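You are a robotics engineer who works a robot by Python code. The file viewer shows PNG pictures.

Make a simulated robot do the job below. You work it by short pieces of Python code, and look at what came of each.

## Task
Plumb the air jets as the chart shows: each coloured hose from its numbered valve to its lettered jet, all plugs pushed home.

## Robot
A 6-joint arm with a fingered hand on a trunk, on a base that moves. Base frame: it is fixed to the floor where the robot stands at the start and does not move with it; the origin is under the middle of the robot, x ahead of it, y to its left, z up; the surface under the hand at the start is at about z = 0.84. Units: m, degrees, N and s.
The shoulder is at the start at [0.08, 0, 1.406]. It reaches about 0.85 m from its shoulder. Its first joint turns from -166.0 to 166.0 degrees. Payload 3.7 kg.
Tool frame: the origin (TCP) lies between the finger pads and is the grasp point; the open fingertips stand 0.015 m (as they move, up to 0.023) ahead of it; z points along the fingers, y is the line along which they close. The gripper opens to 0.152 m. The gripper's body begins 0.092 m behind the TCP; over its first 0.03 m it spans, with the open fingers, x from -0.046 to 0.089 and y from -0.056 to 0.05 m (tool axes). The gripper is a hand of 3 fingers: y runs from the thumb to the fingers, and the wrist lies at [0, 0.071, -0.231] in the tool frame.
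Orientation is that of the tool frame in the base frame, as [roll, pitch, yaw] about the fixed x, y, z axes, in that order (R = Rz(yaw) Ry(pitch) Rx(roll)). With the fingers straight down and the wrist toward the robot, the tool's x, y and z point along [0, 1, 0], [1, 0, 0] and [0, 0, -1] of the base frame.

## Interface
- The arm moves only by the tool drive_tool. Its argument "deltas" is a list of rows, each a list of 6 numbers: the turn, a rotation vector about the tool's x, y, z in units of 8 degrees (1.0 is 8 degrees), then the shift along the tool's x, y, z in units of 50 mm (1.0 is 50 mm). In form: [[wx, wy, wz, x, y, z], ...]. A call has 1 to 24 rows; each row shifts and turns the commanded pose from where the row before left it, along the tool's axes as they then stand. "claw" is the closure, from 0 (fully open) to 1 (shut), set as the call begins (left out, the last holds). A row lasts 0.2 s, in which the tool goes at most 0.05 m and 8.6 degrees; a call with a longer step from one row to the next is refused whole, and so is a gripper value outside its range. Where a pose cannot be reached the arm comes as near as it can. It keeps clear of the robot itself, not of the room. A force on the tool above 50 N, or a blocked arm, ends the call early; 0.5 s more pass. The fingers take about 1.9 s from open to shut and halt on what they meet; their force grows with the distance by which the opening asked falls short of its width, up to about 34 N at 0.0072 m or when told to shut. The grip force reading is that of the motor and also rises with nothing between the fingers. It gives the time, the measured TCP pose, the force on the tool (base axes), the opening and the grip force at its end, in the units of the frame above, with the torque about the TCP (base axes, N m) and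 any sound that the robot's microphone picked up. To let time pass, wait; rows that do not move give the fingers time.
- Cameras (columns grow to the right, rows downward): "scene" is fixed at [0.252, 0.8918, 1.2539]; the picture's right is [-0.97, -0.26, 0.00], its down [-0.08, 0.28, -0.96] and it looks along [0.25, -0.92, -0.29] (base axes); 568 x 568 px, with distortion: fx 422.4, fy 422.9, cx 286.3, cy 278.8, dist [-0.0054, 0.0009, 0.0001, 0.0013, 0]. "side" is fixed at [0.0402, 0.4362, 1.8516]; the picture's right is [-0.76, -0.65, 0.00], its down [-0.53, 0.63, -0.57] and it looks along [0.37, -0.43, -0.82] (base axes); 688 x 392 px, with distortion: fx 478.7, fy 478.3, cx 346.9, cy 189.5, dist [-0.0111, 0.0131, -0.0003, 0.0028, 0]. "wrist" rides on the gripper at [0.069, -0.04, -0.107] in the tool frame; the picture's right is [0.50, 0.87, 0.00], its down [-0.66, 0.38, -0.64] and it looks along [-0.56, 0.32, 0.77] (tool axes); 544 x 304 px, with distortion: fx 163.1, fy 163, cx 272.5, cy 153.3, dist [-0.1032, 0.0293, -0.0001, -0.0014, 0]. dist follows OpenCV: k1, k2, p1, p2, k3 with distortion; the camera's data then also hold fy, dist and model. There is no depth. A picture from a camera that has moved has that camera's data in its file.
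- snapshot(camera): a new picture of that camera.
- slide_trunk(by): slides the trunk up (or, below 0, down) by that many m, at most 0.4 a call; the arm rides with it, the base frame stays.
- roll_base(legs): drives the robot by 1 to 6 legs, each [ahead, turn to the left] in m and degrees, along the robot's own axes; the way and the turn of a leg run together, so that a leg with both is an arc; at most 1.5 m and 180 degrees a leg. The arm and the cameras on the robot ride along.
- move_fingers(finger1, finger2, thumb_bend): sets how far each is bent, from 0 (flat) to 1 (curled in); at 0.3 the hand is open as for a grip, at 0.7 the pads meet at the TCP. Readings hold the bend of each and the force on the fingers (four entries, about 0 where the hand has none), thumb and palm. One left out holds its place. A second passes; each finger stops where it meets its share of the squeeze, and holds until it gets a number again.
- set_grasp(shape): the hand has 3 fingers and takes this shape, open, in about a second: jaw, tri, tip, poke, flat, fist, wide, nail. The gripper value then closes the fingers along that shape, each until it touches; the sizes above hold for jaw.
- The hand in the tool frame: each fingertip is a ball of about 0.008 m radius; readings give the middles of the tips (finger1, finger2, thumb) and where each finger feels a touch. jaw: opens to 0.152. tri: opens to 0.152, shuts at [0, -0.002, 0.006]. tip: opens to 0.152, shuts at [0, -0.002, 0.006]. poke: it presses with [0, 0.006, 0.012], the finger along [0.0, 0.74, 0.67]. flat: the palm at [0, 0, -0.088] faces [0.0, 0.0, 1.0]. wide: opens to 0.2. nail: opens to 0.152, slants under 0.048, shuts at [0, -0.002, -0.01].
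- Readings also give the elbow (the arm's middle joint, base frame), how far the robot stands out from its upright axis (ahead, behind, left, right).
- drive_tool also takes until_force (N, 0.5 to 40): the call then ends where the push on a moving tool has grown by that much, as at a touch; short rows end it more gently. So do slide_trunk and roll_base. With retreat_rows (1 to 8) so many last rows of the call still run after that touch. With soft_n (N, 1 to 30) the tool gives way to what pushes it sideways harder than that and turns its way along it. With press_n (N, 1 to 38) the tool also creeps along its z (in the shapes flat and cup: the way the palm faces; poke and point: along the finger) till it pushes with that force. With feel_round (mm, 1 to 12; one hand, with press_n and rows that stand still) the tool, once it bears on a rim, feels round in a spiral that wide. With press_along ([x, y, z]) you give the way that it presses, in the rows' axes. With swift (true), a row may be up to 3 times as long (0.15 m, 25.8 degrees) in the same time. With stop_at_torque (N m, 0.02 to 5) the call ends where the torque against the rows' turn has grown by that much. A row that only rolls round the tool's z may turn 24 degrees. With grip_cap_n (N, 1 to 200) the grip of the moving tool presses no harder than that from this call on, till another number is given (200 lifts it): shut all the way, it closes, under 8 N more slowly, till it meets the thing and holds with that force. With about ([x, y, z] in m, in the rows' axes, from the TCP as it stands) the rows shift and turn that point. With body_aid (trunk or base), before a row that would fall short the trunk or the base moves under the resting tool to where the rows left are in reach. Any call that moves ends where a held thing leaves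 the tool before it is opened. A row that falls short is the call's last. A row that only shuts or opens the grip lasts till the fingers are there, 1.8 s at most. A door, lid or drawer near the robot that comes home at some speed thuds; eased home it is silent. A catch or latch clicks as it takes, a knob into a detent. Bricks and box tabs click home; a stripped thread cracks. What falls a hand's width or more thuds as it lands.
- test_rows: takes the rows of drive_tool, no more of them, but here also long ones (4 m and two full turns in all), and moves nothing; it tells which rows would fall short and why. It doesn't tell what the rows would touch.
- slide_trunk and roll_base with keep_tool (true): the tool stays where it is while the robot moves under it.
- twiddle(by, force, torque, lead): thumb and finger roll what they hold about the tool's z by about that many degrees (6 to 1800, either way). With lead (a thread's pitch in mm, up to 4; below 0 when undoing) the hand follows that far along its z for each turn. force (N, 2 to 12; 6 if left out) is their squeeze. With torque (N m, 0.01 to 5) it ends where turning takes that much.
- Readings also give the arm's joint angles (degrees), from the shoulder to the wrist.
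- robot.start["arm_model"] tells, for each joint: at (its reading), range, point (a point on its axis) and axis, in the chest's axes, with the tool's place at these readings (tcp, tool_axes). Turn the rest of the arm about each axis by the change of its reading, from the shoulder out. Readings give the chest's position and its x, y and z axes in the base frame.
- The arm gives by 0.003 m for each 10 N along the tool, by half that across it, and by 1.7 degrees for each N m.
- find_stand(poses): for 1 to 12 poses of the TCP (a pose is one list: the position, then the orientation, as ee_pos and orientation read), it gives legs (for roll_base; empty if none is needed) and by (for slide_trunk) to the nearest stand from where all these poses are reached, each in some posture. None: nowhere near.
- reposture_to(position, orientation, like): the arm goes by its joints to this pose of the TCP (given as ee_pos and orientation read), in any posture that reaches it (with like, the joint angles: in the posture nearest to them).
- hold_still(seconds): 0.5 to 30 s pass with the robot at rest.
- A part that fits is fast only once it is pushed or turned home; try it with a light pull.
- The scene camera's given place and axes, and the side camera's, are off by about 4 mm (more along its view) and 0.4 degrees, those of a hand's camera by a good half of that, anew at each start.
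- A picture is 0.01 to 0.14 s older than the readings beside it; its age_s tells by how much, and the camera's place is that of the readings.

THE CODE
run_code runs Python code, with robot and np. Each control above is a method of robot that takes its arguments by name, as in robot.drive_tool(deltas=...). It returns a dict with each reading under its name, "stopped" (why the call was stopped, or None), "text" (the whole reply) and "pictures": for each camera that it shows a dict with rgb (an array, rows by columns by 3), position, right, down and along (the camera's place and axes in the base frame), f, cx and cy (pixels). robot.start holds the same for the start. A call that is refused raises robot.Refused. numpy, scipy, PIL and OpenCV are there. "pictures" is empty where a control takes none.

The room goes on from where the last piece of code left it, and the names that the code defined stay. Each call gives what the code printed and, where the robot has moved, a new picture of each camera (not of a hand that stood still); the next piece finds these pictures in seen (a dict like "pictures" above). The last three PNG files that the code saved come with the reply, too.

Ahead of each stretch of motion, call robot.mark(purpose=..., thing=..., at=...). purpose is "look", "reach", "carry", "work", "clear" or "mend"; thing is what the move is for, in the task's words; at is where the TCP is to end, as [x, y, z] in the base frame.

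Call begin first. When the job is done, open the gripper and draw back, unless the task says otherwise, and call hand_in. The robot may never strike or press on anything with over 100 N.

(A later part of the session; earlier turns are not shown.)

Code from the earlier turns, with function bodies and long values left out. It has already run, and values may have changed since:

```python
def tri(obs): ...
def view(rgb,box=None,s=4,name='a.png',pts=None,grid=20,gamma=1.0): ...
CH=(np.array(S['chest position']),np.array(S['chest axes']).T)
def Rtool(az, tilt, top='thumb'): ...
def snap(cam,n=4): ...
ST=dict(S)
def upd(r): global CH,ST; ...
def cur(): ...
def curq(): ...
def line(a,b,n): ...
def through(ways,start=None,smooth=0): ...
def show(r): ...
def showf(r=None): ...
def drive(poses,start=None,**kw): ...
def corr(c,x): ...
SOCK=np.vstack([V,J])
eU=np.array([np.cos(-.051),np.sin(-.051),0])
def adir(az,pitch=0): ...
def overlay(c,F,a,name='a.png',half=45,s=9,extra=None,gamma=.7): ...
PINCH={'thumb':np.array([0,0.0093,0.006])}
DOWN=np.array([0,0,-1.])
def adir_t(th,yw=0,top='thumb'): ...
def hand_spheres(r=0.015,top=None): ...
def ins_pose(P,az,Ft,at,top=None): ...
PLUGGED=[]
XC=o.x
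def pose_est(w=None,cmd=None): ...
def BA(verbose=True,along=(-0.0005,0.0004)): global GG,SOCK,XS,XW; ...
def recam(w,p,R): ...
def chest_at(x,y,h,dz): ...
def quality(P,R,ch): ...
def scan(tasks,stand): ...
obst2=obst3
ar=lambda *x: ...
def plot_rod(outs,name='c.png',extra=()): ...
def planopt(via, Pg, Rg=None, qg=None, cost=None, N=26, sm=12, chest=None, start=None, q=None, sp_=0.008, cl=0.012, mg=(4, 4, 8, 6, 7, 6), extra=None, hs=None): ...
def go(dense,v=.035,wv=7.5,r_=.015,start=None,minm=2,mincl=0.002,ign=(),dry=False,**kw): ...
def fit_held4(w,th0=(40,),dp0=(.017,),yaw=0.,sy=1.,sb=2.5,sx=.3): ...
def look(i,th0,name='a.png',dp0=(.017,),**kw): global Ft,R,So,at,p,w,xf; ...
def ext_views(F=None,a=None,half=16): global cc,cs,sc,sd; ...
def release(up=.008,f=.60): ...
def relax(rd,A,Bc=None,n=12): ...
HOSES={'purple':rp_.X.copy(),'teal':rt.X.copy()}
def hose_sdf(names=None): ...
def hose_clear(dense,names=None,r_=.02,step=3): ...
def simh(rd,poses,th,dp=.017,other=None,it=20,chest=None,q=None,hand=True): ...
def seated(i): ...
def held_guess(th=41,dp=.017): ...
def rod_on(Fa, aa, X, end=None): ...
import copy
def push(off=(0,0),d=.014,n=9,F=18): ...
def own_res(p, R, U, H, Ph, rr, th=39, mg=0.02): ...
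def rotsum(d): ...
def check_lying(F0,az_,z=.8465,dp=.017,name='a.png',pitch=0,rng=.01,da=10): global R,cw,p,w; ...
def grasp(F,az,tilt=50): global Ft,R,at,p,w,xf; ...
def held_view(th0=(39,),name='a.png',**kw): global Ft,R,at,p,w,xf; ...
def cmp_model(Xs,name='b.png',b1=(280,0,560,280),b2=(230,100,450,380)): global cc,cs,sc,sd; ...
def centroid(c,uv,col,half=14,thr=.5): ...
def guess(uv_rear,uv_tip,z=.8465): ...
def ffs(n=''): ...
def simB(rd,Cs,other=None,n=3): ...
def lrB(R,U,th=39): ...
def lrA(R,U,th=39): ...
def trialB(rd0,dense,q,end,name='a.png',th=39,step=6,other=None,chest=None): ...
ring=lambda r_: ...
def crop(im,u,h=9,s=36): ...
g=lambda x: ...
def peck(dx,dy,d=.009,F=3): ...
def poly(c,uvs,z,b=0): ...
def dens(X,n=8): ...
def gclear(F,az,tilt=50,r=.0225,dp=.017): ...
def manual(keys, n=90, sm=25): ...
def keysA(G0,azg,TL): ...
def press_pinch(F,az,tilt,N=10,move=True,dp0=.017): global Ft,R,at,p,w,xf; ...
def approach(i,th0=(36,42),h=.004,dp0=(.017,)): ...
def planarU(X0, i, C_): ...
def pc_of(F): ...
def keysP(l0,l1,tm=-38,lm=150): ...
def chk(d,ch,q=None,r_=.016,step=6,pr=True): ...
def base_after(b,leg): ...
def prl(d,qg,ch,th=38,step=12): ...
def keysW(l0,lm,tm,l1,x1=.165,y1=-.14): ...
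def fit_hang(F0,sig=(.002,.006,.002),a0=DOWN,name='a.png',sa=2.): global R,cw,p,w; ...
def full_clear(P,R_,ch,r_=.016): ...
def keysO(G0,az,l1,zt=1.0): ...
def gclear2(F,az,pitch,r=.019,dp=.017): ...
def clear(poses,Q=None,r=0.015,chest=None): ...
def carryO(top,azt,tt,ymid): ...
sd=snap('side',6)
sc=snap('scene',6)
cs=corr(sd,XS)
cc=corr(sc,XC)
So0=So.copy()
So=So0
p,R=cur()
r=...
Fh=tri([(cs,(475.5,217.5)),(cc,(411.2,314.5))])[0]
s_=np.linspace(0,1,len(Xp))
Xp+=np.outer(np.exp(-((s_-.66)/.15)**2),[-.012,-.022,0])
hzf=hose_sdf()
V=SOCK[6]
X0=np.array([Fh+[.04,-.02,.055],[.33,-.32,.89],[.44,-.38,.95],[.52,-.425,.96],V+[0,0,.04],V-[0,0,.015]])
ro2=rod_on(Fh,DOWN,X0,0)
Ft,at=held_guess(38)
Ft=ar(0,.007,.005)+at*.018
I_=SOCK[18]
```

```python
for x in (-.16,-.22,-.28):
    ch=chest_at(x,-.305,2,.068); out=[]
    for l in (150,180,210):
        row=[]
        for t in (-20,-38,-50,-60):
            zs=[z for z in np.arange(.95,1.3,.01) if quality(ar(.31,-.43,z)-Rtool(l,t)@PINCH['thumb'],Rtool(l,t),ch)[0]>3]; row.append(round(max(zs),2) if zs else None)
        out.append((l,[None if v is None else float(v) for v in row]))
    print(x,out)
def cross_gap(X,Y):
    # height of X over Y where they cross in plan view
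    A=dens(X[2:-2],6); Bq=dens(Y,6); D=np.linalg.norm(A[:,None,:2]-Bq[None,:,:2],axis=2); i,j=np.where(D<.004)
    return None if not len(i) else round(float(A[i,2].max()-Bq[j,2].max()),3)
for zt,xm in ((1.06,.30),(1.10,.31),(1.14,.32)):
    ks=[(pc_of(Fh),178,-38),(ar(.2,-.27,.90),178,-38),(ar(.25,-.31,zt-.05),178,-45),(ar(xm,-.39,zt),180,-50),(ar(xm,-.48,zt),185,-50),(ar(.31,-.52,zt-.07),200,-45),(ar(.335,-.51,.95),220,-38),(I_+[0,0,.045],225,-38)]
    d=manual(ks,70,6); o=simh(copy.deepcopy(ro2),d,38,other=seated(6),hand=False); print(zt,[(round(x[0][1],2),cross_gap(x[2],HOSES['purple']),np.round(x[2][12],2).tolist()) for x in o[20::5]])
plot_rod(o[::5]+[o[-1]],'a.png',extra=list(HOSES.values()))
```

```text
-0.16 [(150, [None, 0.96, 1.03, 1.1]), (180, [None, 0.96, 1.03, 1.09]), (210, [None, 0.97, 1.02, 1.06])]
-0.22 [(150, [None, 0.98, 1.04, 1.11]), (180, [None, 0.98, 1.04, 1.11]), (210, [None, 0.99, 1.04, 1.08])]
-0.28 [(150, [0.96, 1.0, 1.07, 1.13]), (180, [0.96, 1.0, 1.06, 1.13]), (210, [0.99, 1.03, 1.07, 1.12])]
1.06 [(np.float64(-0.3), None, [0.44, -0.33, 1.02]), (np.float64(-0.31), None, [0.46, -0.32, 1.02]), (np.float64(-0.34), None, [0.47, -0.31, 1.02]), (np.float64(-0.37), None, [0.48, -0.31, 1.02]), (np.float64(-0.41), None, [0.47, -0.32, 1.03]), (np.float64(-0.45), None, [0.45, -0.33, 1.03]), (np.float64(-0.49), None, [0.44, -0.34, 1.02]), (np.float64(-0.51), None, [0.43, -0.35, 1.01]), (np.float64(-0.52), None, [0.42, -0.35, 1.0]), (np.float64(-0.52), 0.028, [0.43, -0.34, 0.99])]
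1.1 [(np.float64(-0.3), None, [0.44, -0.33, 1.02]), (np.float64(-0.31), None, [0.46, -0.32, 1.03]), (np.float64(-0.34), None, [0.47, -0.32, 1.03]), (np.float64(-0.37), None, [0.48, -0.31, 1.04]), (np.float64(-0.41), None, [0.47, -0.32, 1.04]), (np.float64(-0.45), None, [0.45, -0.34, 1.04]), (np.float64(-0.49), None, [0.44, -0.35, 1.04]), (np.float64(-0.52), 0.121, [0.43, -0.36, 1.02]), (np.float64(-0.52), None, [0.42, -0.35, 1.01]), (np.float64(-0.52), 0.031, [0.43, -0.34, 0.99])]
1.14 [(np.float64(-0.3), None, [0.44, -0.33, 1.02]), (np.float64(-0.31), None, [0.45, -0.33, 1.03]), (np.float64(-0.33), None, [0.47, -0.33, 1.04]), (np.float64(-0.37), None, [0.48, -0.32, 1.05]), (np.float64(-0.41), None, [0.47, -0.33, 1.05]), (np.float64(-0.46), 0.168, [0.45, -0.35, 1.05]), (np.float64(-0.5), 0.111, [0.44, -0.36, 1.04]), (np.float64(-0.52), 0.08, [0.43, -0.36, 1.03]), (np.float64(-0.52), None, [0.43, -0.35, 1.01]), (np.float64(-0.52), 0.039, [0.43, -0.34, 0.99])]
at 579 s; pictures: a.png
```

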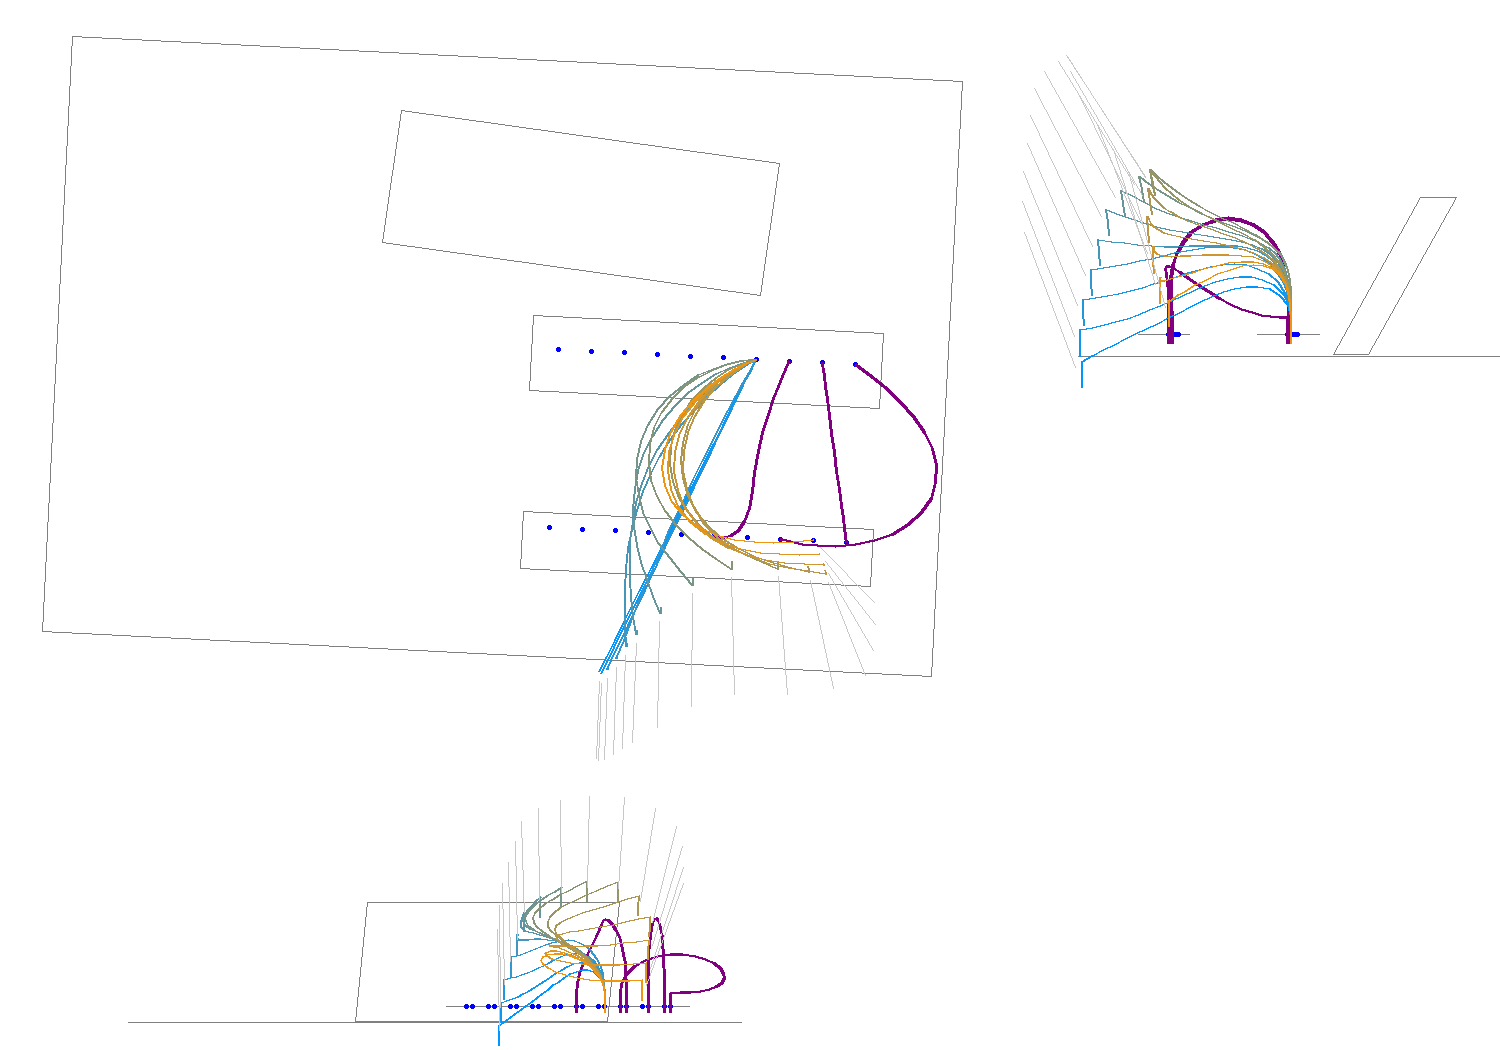

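```python
def keysI(zt,xm,tm,lm,l1=130): return [(pc_of(Fh),178,-38),(ar(.198,-.268,.88),176,-38),(ar(.225,-.29,.97),168,-44),(ar(xm-.02,-.345,zt-.02),lm+8,tm),(ar(xm,-.42,zt),lm,tm),(ar(xm-.005,-.50,zt-.02),lm-5,tm+2),(ar(.32,-.515,.99),l1+5,-46),(ar(.338,-.505,.945),l1,-39),(I_+[0,0,.047],l1,-38)]
for x in (-.2,-.25):
  ch=chest_at(x,-.305,2,.068)
  for zt,xm,tm,lm in ((1.08,.32,-58,150),(1.11,.33,-63,150),(1.11,.37,-63,150),(1.13,.39,-66,150)):
    d=manual(keysI(zt,xm,tm,lm),70,6); C_=np.array([P+R_@PINCH['thumb'] for P,R_ in d]); U,Xs=planarU(ro2.X,6,C_)
    hp,hr=hand_spheres(.016)
    print(x,zt,xm,chk(d,ch,pr=False)[:3],'gap',[cross_gap(X,HOSES['purple']) for X in Xs[30::4]],'kink',round(max(np.degrees(np.arccos(-(R_@at)@u)) for (P,R_),u in zip(d,U))),'hand',[round(float((hzf(hp@R_.T+P)-hr).min()),3) for P,R_ in d[25::6]])
```

```text
-0.2 1.08 0.32 (np.float64(6.7), 3, 70) gap [None, None, 0.171, 0.089, 0.064, 0.064, 0.057, 0.047, 0.038, 0.029] kink 85 hand [0.12, 0.098, 0.075, 0.055, 0.055, 0.05, 0.004, -0.0]
-0.2 1.11 0.33 (np.float64(7.9), 4, 70) gap [None, None, 0.187, 0.095, 0.076, 0.074, 0.065, 0.051, 0.041, 0.029] kink 97 hand [0.117, 0.104, 0.086, 0.068, 0.068, 0.049, 0.008, 0.001]
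-0.2 1.11 0.37 (np.float64(9.3), 4, 70) gap [None, None, None, None, 0.084, 0.087, 0.078, 0.061, 0.042, 0.029] kink 91 hand [0.104, 0.087, 0.066, 0.048, 0.046, 0.033, 0.009, 0.001]
-0.2 1.13 0.39 (np.float64(9.3), 4, 70) gap [None, None, None, None, 0.094, 0.098, 0.083, 0.065, 0.045, 0.03] kink 99 hand [0.101, 0.09, 0.072, 0.057, 0.052, 0.03, 0.013, 0.0]
-0.25 1.08 0.32 (np.float64(9.2), 5, 51) gap [None, None, 0.171, 0.089, 0.064, 0.064, 0.057, 0.047, 0.038, 0.029] kink 85 hand [0.12, 0.098, 0.075, 0.055, 0.055, 0.05, 0.004, -0.0]
-0.25 1.11 0.33 (np.float64(9.6), 5, 51) gap [None, None, 0.187, 0.095, 0.076, 0.074, 0.065, 0.051, 0.041, 0.029] kink 97 hand [0.117, 0.104, 0.086, 0.068, 0.068, 0.049, 0.008, 0.001]
-0.25 1.11 0.37 (np.float64(9.7), 5, 51) gap [None, None, None, None, 0.084, 0.087, 0.078, 0.061, 0.042, 0.029] kink 91 hand [0.104, 0.087, 0.066, 0.048, 0.046, 0.033, 0.009, 0.001]
-0.25 1.13 0.39 (np.float64(9.7), 6, 51) gap [None, None, None, None, 0.094, 0.098, 0.083, 0.065, 0.045, 0.03] kink 99 hand [0.101, 0.09, 0.072, 0.057, 0.052, 0.03, 0.013, 0.0]
at 579 s; pictures: none, as the robot has not moved
```

```python
HOSES['orange']=ro2.X.copy(); hzf=hose_sdf()
Pm,Rm=ar(.55,-.24,.975),Rtool(190,-46); qm=quality(Pm,Rm,CH)[1]
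d,Q=planopt([ar(.58,-.36,1.02)],Pm,Rm,qg=qm,extra=lambda P:hzf(P)-.005,hs=hand_spheres(.02)); prl(d,curq(),CH,step=16); print(rotsum(d),min(hose_clear(d,r_=.02,step=5)))
robot.mark(purpose='reach',thing='hanging orange plug',at=[float(v) for v in Fh+[-.008,0,.017]])
r=go(d,.04,8,r_=.02) if rotsum(d)<190 and min(hose_clear(d,r_=.02,step=5))[0]>.005 else None
if r is not None:
    r=upd(robot.roll_base(legs=[[-.33,0]])); show(r); B=(CH[0][0],CH[0][1],np.degrees(np.arctan2(CH[1][1,0],CH[1][0,0])))
    r=upd(robot.move_fingers(finger1=.62,finger2=.62))
    p,R=cur(); pc=p+R@PINCH['thumb']; pre=pc_of(Fh)+adir(177)*.028
    d=manual([(pc,190,-46),(pre+[0,.005,.08],181,-41),(pre,177,-38.5)],40,8); d[0]=(p,R); print(hose_clear(d,r_=.025,step=8))
    r=go(d,.035,6,r_=.025)
    if r is not None: Fh2,ah=fit_hang(Fh,(.002,.004,.002))
```

```text
[ 0.573 -0.454  1.008] lean  318 pitch -103 xz 0.02 [  30.   48.   36.    2.  -95. -167.]
[ 0.575 -0.426  1.011] lean  309 pitch -99 xz 0.37 [  22.   50.   31.  -14.  -99. -147.]
[ 0.582 -0.399  1.009] lean  301 pitch -91 xz 0.26 [  20.   37.   60.  -12. -107. -143.]
[ 0.586 -0.372  1.015] lean  304 pitch -95 xz -0.34 [  31.   25.   82.   19. -100. -150.]
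[ 0.542 -0.35   1.099] lean  319 pitch -86 xz -0.89 [  47.   13.   97.   64.  -98. -164.]
[ 0.317 -0.247  1.048] lean   68 pitch -36 xz 0.54 [138. -44. 145. -12. 198. -52.]
[ 0.134 -0.466  1.536] lean  234 pitch  64 xz 0.37 [-167.  -22.  184.  -52.   40.  -73.]
[ 0.266 -0.17   1.817] lean  339 pitch  68 xz 0.25 [-126.   79.  148.  -34.  -42. -306.]
[0.224 0.123 2.175] lean  321 pitch 141 xz 0.06 [ -70.  133.   28. -458.   48. -560.]
4058.0897621856225 (0.006, 1)
at 579 s; pictures: none, as the robot has not moved
```

```python
p,R=cur(); pc=p+R@PINCH['thumb']
best=None
for t in (-52,-58,-64):
    d=manual([(pc,318.8,-51.4),(ar(.585,-.37,1.0),300,-52),(ar(.58,-.29,.97),255,t),(ar(.56,-.235,.95),200,t)],50,8); d[0]=(p,R)
    a=chk(d,CH,curq(),r_=.02,pr=False); hc=min(hose_clear(d,r_=.02,step=3)); print(t,a,hc)
```

```text
-52 (np.float64(5.4), 5, 36, {'chart': (0.0531, 10, 12), 'column': (0.038, 49, 16)}) (-0.008, 13)
-58 (np.float64(5.4), 6, 36, {'chart': (0.053, 10, 12), 'plugs': (0.0574, 27, 11), 'column': (0.0193, 49, 16)}) (-0.006, 13)
-64 (np.float64(5.4), 6, 36, {'valve': (0.0556, 49, 10), 'chart': (0.0529, 10, 12), 'plugs': (0.0491, 27, 11), 'column': (0.0045, 49, 16)}) (-0.007, 13)
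at 579 s; pictures: none, as the robot has not moved
```

```python
d=manual([(pc,318.8,-51.4),(ar(.595,-.36,1.0),312,-50),(ar(.59,-.28,.97),270,-50),(ar(.565,-.225,.95),200,-52)],50,8); d[0]=(p,R)
hc=min(hose_clear(d,r_=.02,step=3)); print(hc)
r=go(d,.04,8,r_=.02) if hc[0]>.003 else None
if r is not None:
    r=upd(robot.roll_base(legs=[[-.33,0]])); show(r); B=(CH[0][0],CH[0][1],np.degrees(np.arctan2(CH[1][1,0],CH[1][0,0])))
    r=upd(robot.move_fingers(finger1=.62,finger2=.62))
    p,R=cur(); pc=p+R@PINCH['thumb']; pre=pc_of(Fh)+adir(177)*.028
    d=manual([(pc,200,-52),(pre+[-.003,.005,.07],184,-43),(pre,177,-38.5)],40,8); d[0]=(p,R); print(hose_clear(d,r_=.025,step=8))
    r=go(d,.035,6,r_=.025)
    if r is not None: Fh2,ah=fit_hang(Fh,(.002,.004,.002))
```

```text
(0.006, 1)
rows 18 margin 8.0 step 12.7 q3min 39 {'chart': (0.0364, 2, 12), 'column': (0.0435, 17, 16)} qend [ -2. -13. 114.   3. -89. -16.]
t 583.0 stop None pos [0.5531, -0.2289, 0.9479] rpy [128.2, 0.1, 110.1] F [-0.2, 0.1, -0.2] w 0.0375 ff 0.2 q [-1.9, -13.4, 0.0, 113.8, 3.1, -89.1, -15.6] chest [0.1265, -0.2945, 1.4739]
t 585.4 stop None pos [0.223, -0.2396, 0.9477] rpy [128.1, 0.0, 110.5] F [0.7, -0.5, -0.1] w 0.0371 ff 0.1 q [-1.8, -13.4, 0.0, 113.8, 3.3, -88.8, -15.9] chest [-0.2024, -0.3086, 1.4744]
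[(0.091, 4), (0.074, 4), (0.061, 4), (0.047, 4), (0.025, 4), (0.021, 4)]
rows 7 margin 26.3 step 7.9 q3min 90 {'table': (0.0286, 6, 1), 'column': (0.0161, 3, 16)} qend [-10. -13.  91.   0. -80.  16.]
t 588.1 stop None pos [0.1649, -0.2654, 0.8175] rpy [141.4, 0.0, 86.9] F [-0.4, -0.4, -0.7] w 0.0379 ff 0.1 q [-9.9, -12.6, 0.0, 90.1, 0.4, -78.8, 15.4] chest [-0.2075, -0.3099, 1.4748]
F [ 0.2037 -0.2654  0.8055] dx [ 0.2  0.6  3.4 -1.3  1.4] score 0.49 | in the hand: dp 15.6 b -25.9 side 1.9 th 39.9
at 588 s; pictures: scene, wrist, side, a.png
```

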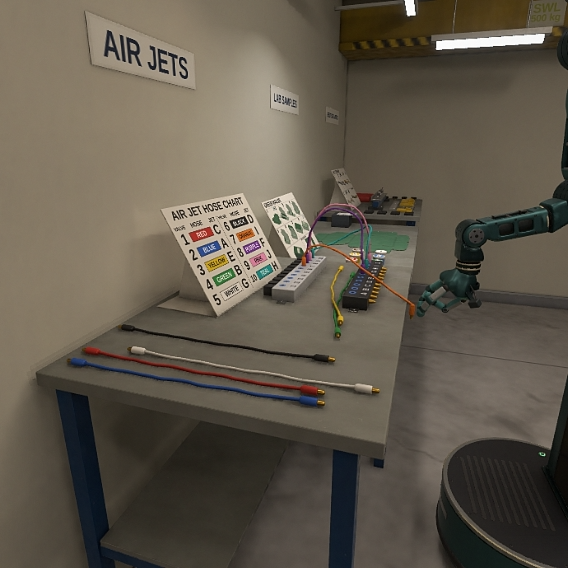

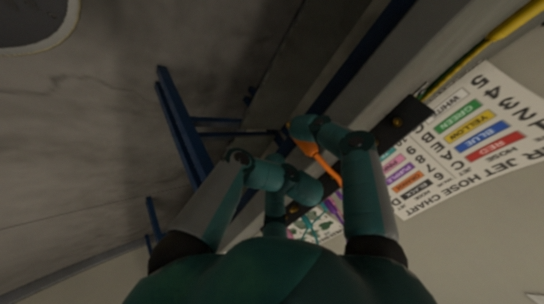

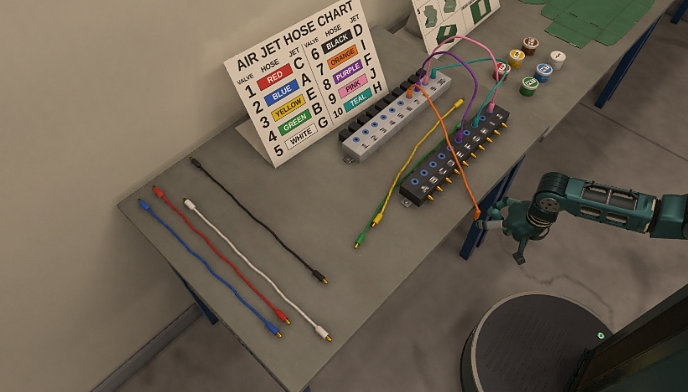

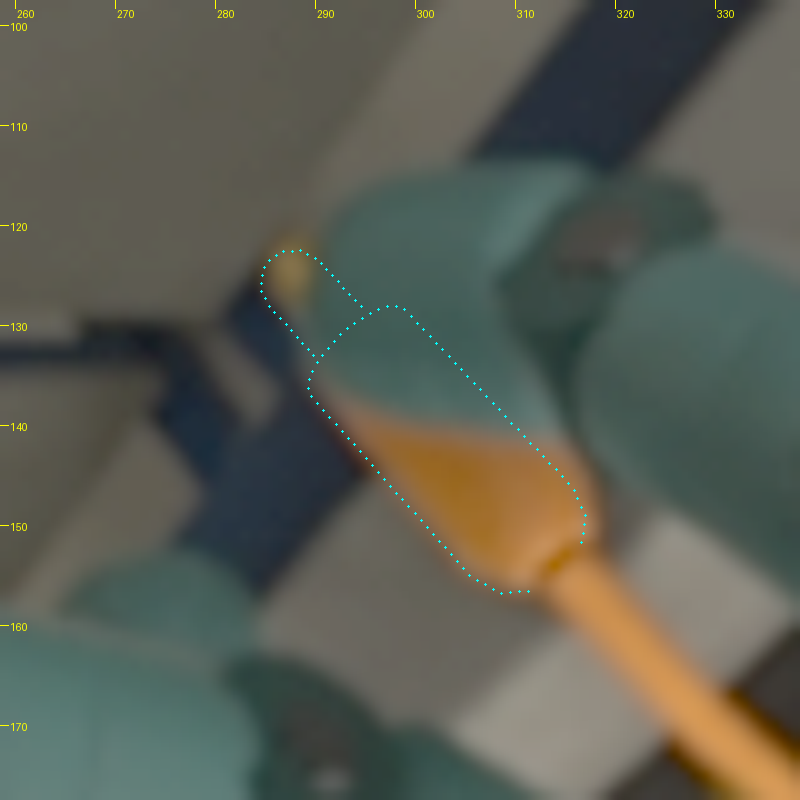

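```python
Fh2=np.array([.2037,-.2654,.8045]); at=adir_t(38.5); Ft=ar(0,.007,.005)+at*.0175+adir_t(128.5)*-.0005
Pg,Rg=ins_pose(Fh2,177,Ft,at); r=drive(line((p,R),(Pg,Rg),5)+[(Pg,Rg)],start=(p,R),until_force=3)
r=upd(robot.move_fingers(finger1=.655,finger2=.655)); showf()
Fh3,ah=fit_hang(Fh2,(.002,.002,.003),sa=4); ext_views(Fh3,ah,half=16)
```

```text
t 589.6 stop None pos [0.1955, -0.2653, 0.8212] rpy [141.4, 0.0, 87.0] F [-0.2, 0.2, 0.0] w 0.0378 ff 0.1 q [-8.1, -7.9, 0.0, 86.9, 0.4, -80.3, 13.5] chest [-0.2072, -0.3099, 1.4748]
bend [0.65, 0.65, 0.99] forces [0.0, 0.0, 0.1, 0.1, 0.0, 0.1] tips [[0.0165, 0.0092, 0.0057], [-0.0161, 0.0089, 0.0057], [-0.0003, 0.0283, -0.0396]] {}
F [ 0.2018 -0.2688  0.8061] dx [-1.9 -3.4  1.6 -5.7  2.1] score 0.59 | in the hand: dp 17.7 b 3.0 side -2.4 th 40.4
at 591 s; pictures: scene, wrist, side, a.png, b.png
```

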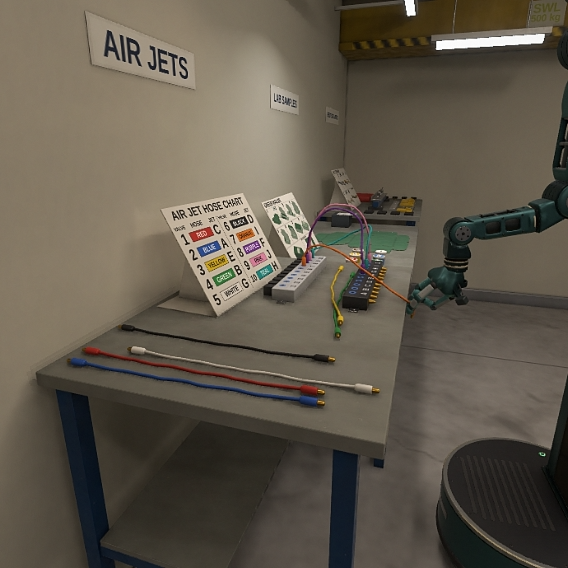

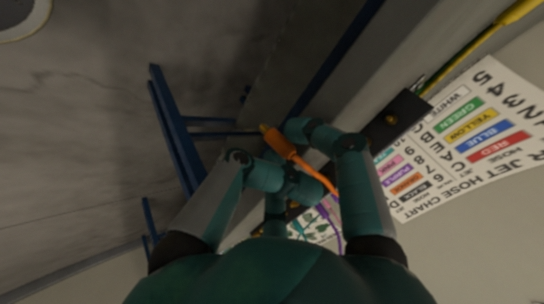

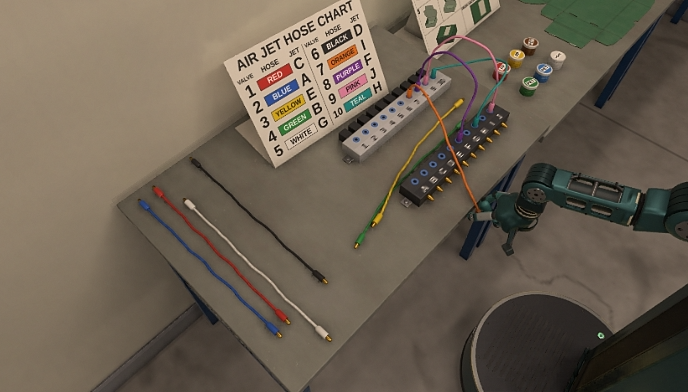

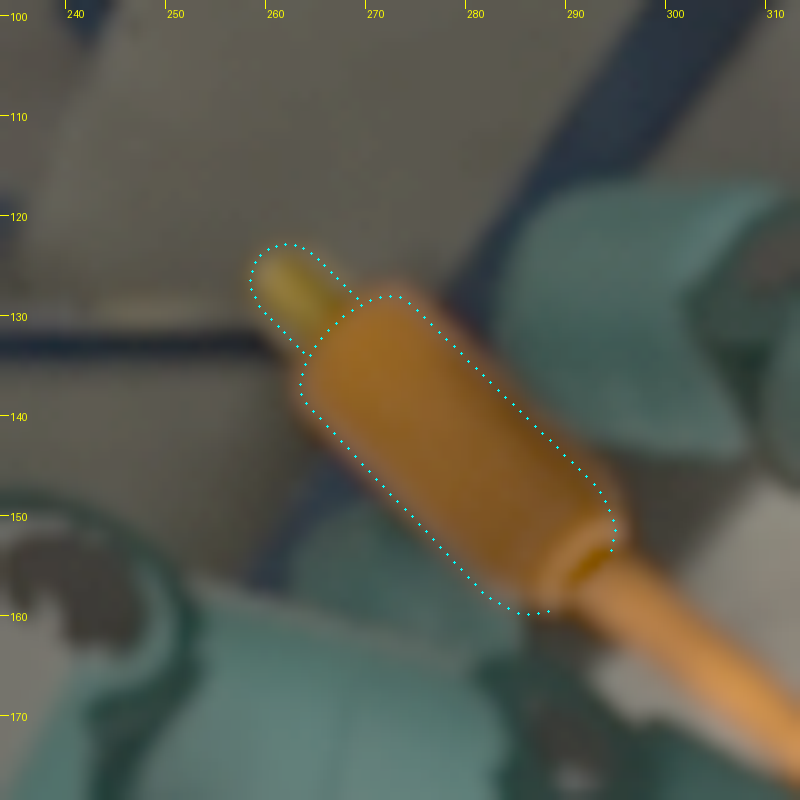

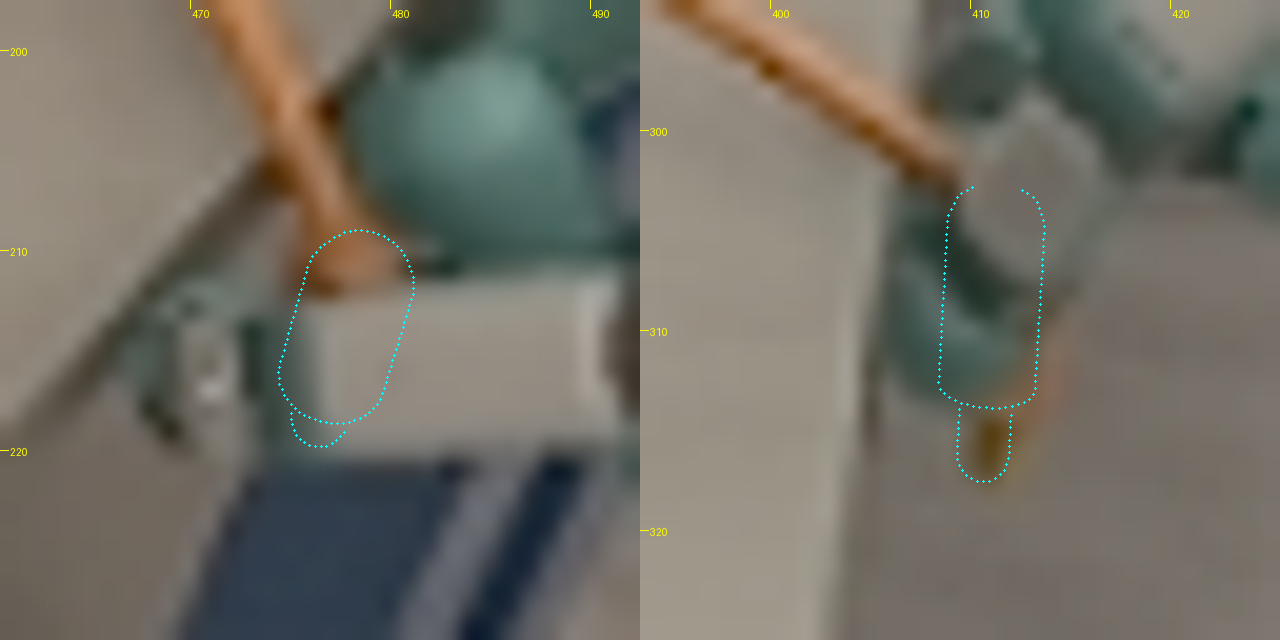

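```python
r=upd(robot.move_fingers(finger1=1,finger2=1)); showf()
w=snap('wrist',6); Ft,at,xf,s_,c=fit_held4(w,th0=(39,46),dp0=(.017,),sy=3); print(np.round(xf,1),round(s_,2)); overlay(c,Ft,at,'a.png',half=36,s=12,gamma=.55); p,R=pose_est(w); ext_views()
```

```text
bend [0.72, 0.72, 1.0] forces [0.0, 0.0, 0.0, 0.0, 0.0, 0.1] tips [[0.0049, 0.0032, 0.0005], [-0.0063, 0.0034, 0.0018], [0.0005, 0.0291, -0.0409]] {}
[42.4  6.  -1.2  0.4 -0.1] 0.36
at 592 s; pictures: scene, wrist, side, a.png, b.png
```

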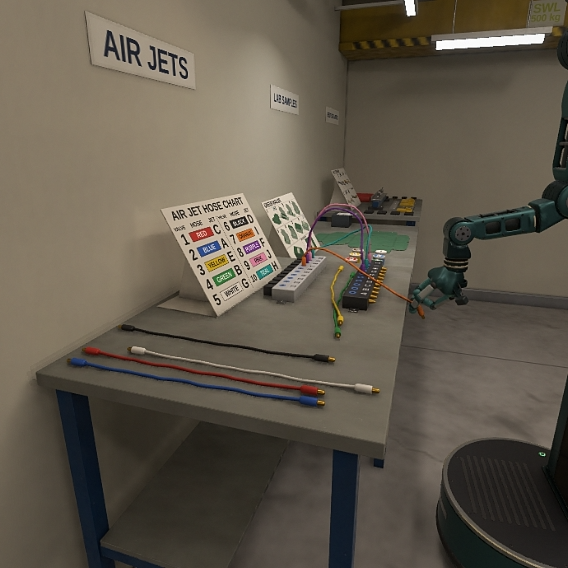

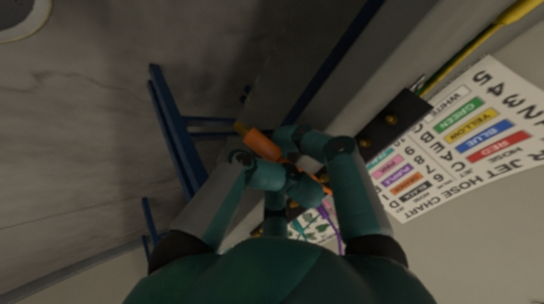

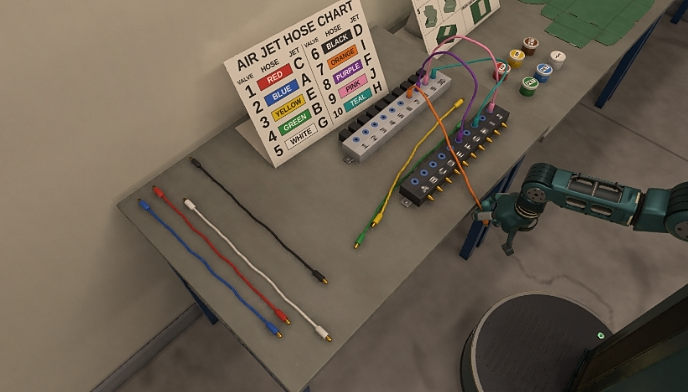

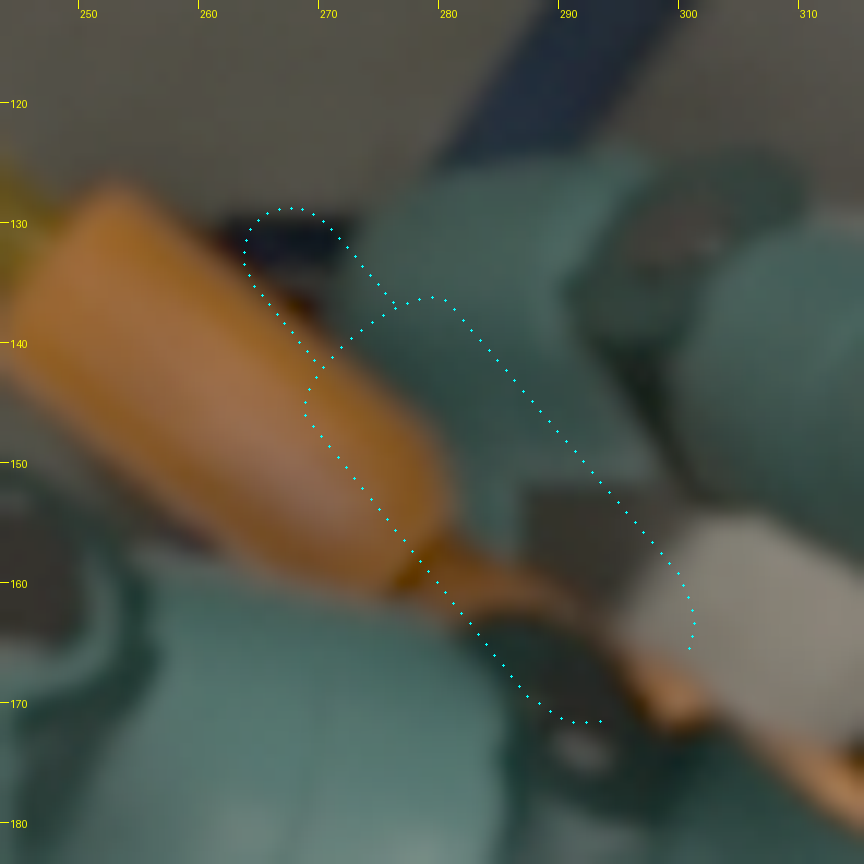

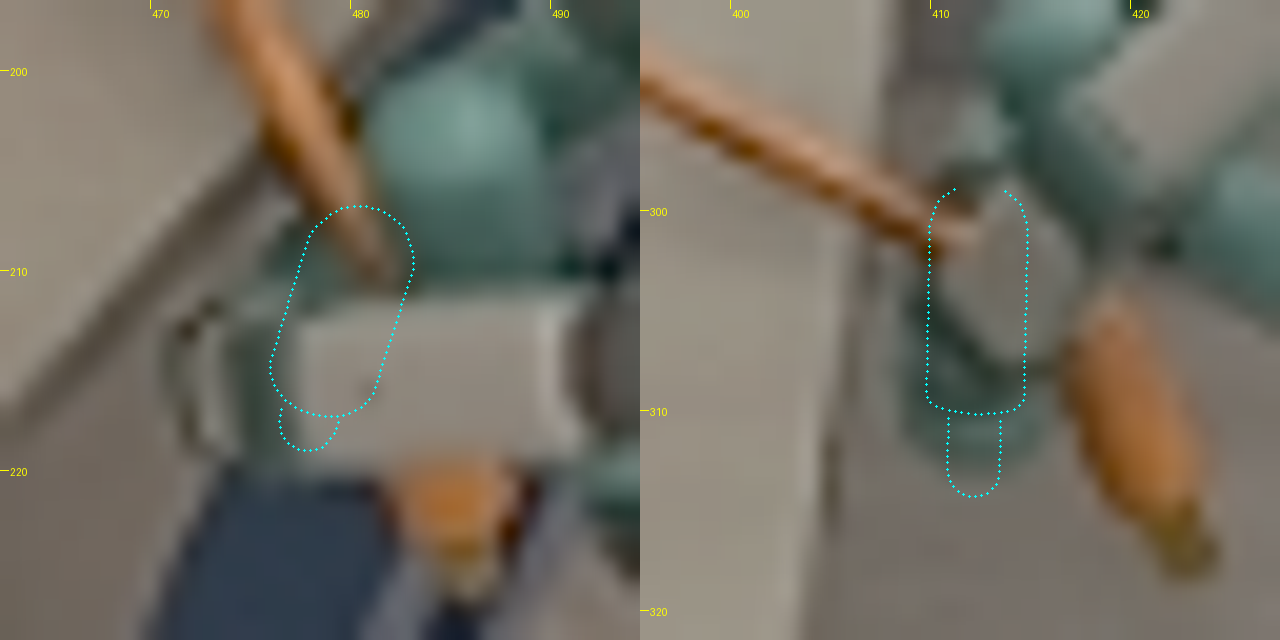

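```python
robot.mark(purpose='mend',thing='pinch the hanging orange plug anew',at=[float(v) for v in cur()[0]])
r=upd(robot.move_fingers(finger1=.635,finger2=.635)); showf(); r=upd(robot.hold_still(seconds=.8))
sd=snap('side',6); sc=snap('scene',6); cs=corr(sd,XS); cc=corr(sc,XC); cc['cx']+=1
w=snap('wrist',6); view(w['rgb'],(220,100,320,190),9,'a.png',grid=10,gamma=.6); view(sc['rgb'],(395,290,435,330),18,'b.png',grid=5,gamma=.6); view(sd['rgb'],(465,195,505,235),18,'c.png',grid=5,gamma=.6)
```

```text
bend [0.63, 0.63, 1.0] forces [0.1, 0.2, 0.0, 0.1, 0.0, 0.0] tips [[0.0189, 0.0118, 0.0061], [-0.0172, 0.0109, 0.006], [-0.0003, 0.029, -0.0399]] {}
at 594 s; pictures: scene, wrist, side, a.png, b.png, c.png
```

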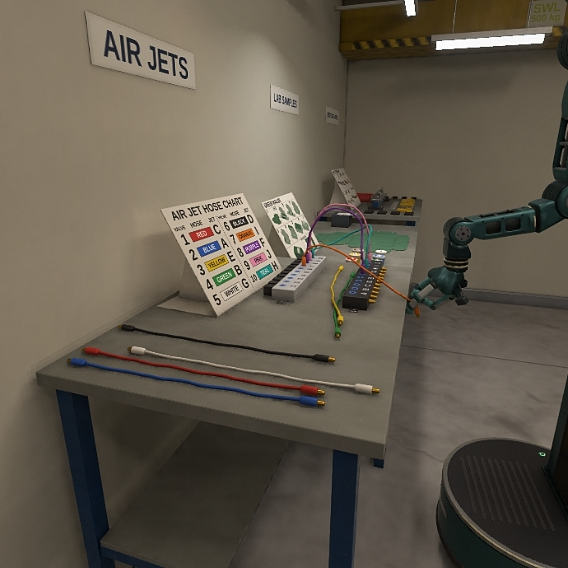

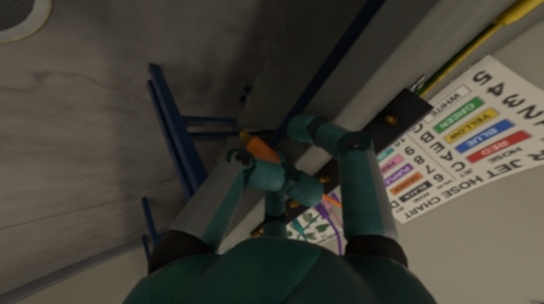

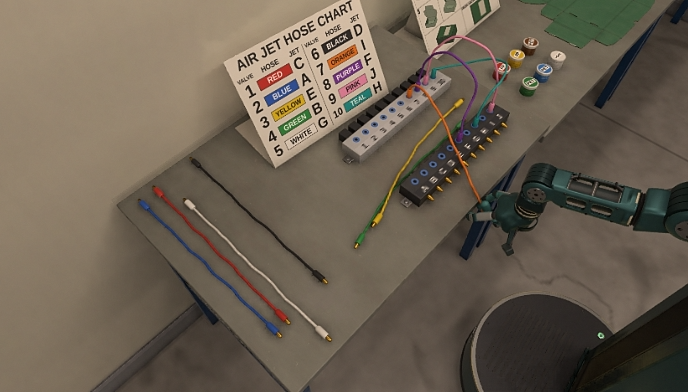

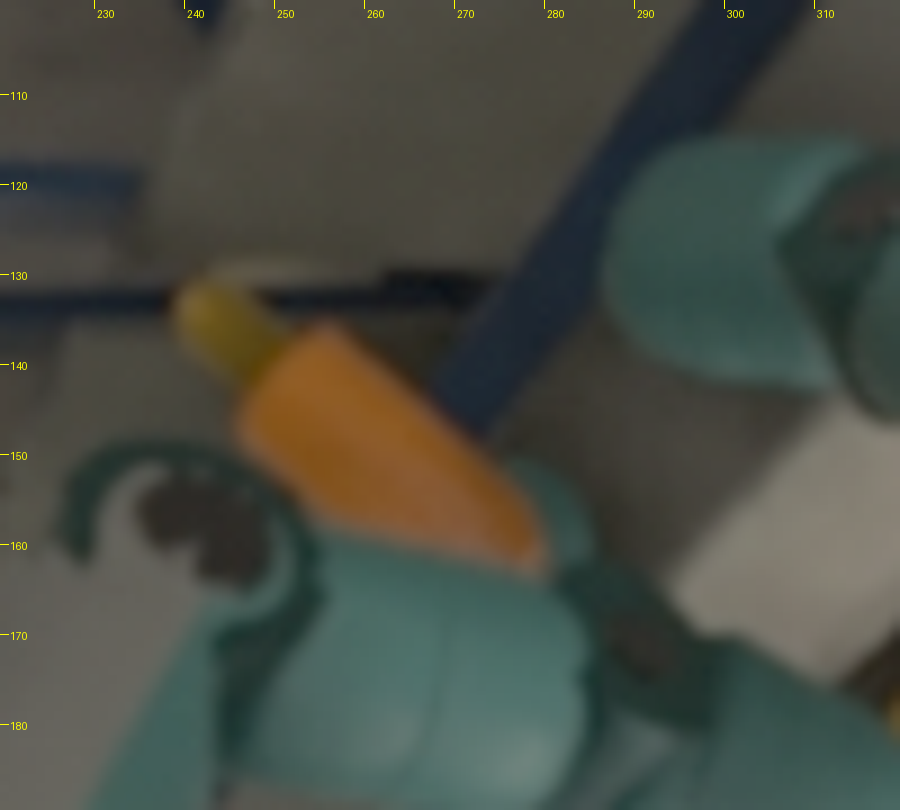

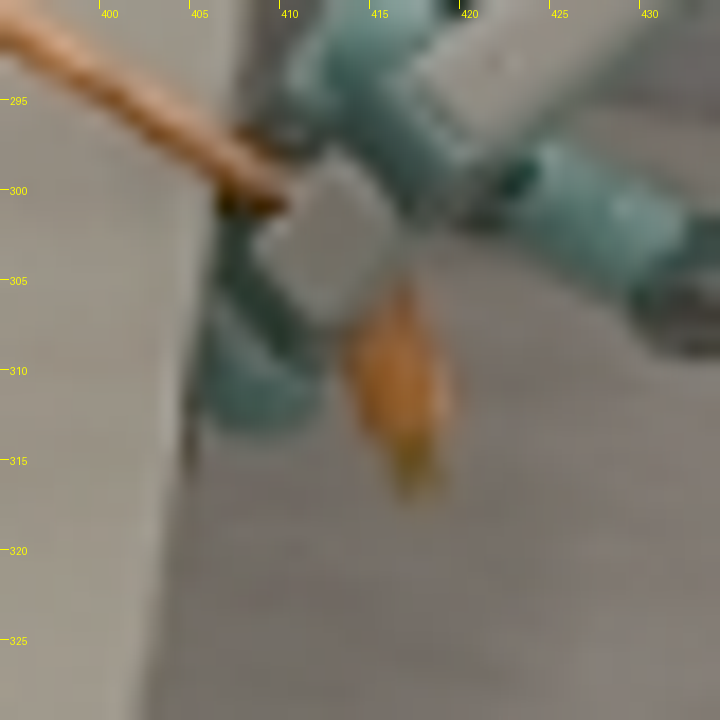

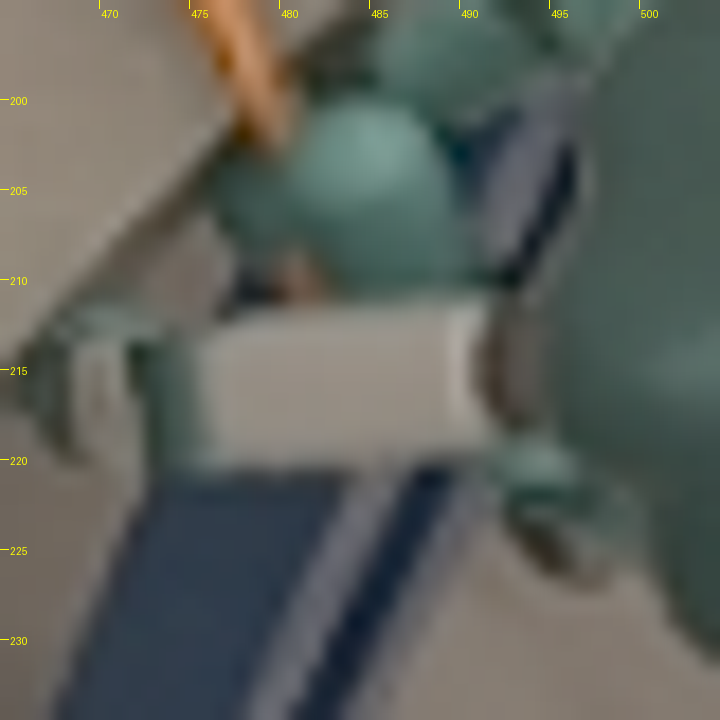

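```python
p,R=cur()
d=through([(p+[-.001,-.004,-.010],R),(p+[-.004,-.013,-.011],R),(p+[-.024,-.013,-.006],R)],smooth=2); r=go(d,.008,5,r_=.02,ign=('table',))
r=upd(robot.hold_still(seconds=.5))
sd=snap('side',6); sc=snap('scene',6); cs=corr(sd,XS); cc=corr(sc,XC); cc['cx']+=1
w=snap('wrist',6); view(w['rgb'],(230,100,330,190),9,'a.png',grid=10,gamma=.6); view(sc['rgb'],(395,290,435,330),18,'b.png',grid=5,gamma=.6); view(sd['rgb'],(465,195,505,235),18,'c.png',grid=5,gamma=.6)
```

```text
rows 6 margin 35.9 step 1.6 q3min 84 {'table': (0.0004, 0, 1), 'column': (0.0541, 5, 16)} qend [ -6. -12.  88.   0. -78.  12.]
t 595.6 stop None pos [0.1718, -0.2765, 0.8169] rpy [141.4, 0.0, 87.0] F [-0.7, 0.1, -0.7] w 0.0379 ff 0.1 q [-6.3, -11.7, 0.0, 88.9, 0.3, -78.6, 11.7] chest [-0.2075, -0.3099, 1.4748]
at 596 s; pictures: scene, wrist, side, a.png, b.png, c.png
```

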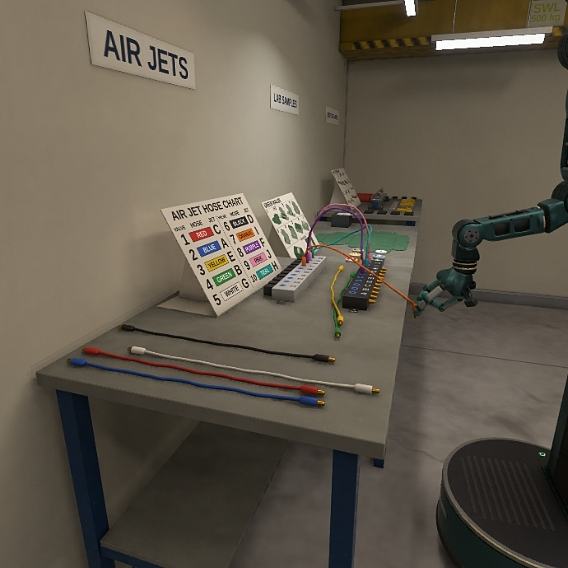

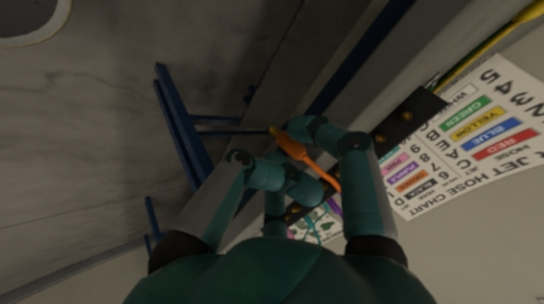

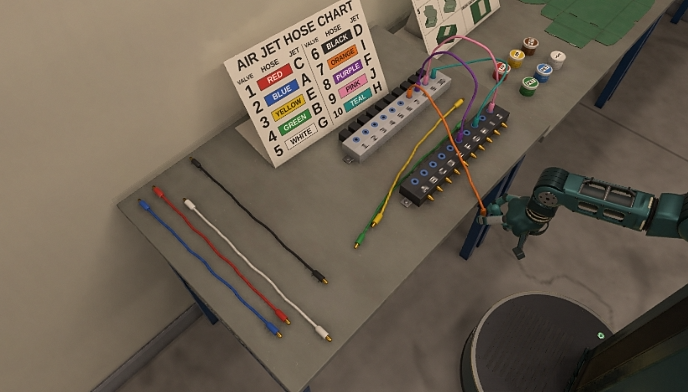

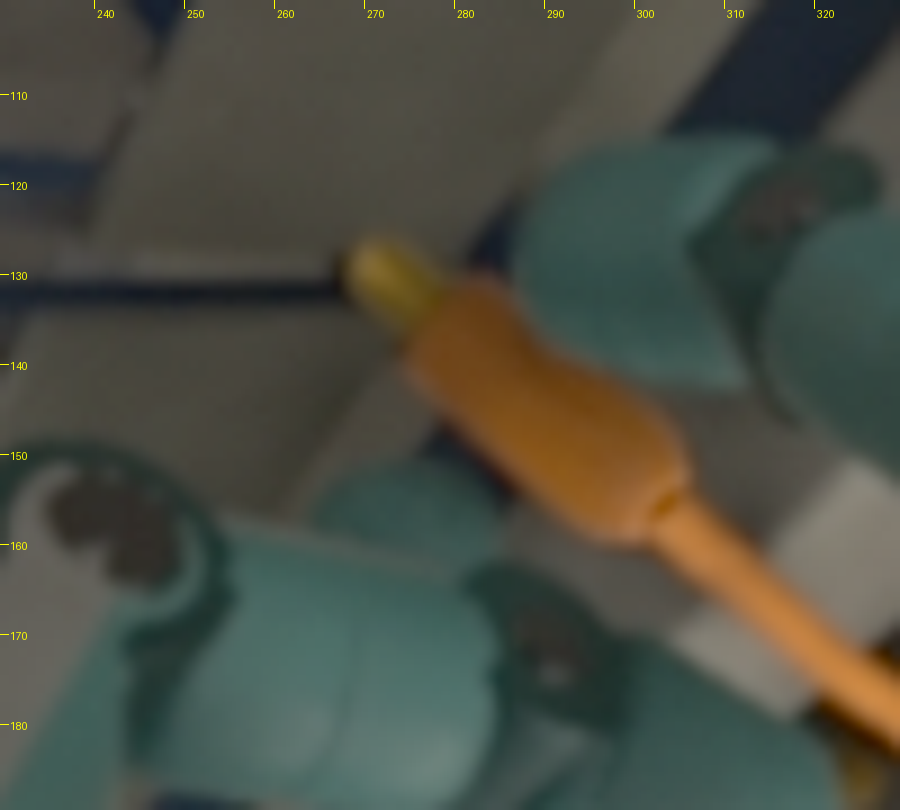

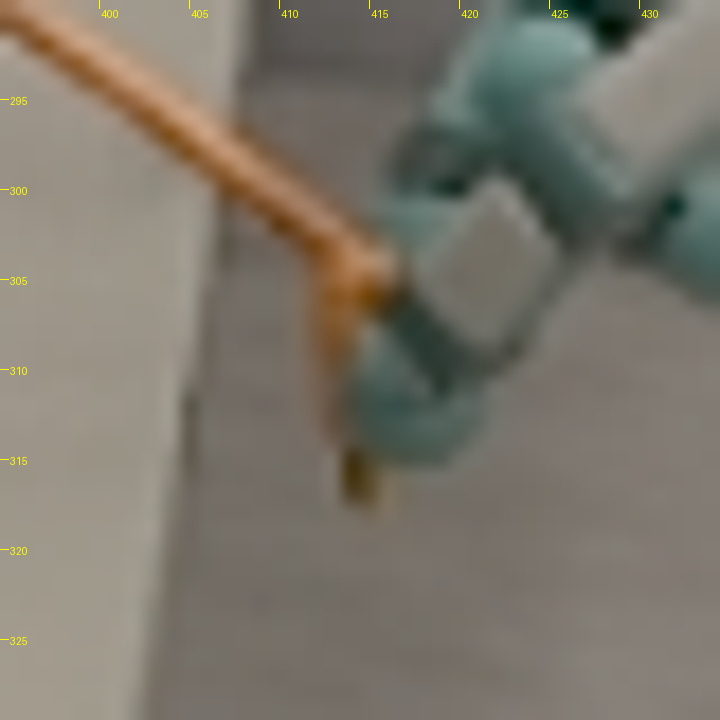

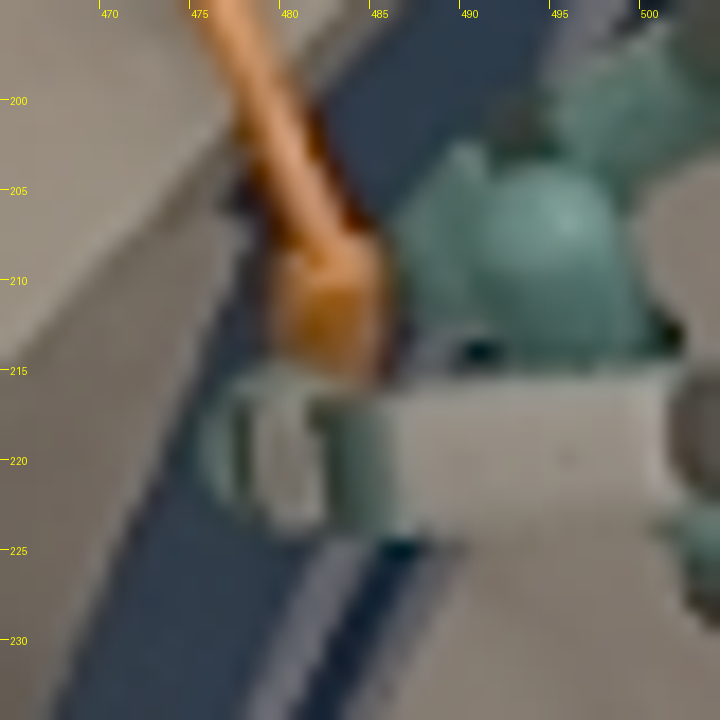

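```python
p,R=pose_est(w); cw=corr(recam(w,p,R),XW)
A1=tri([(cw,(302,154.5)),(cc,(414.3,304.5)),(cs,(482.8,210))]); A2=tri([(cw,(270.5,128.5)),(cc,(414.7,317.6))]); print(A1,A2)
a0=A2[0]-A1[0]; print(np.linalg.norm(a0)); a0/=np.linalg.norm(a0); F0=A1[0]+a0*.029
Fh3,ah=fit_hang(F0,(.0012,.002,.002),a0=a0,sa=3); print(ah, R.T@ah); ext_views(Fh3,ah,half=16)
```

```text
(array([ 0.1973, -0.2785,  0.8288]), [array([-0.4, -0.6]), array([-0.1, -0.3]), array([-0. ,  0.1])]) (array([ 0.1924, -0.2848,  0.7871]), [array([-0.4, -0.6]), array([-0.1, -0.2])])
0.0424592653103535
F [ 0.1937 -0.2833  0.8009] dx [-0.3 -0.5  0.7  0.2 -0.3] score 0.57 | in the hand: dp 17.2 b -11.4 side -5.7 th 44.5
[-0.1089 -0.1428 -0.9837] [-0.1486 -0.6926  0.7059]
at 596 s; pictures: a.png, b.png
```

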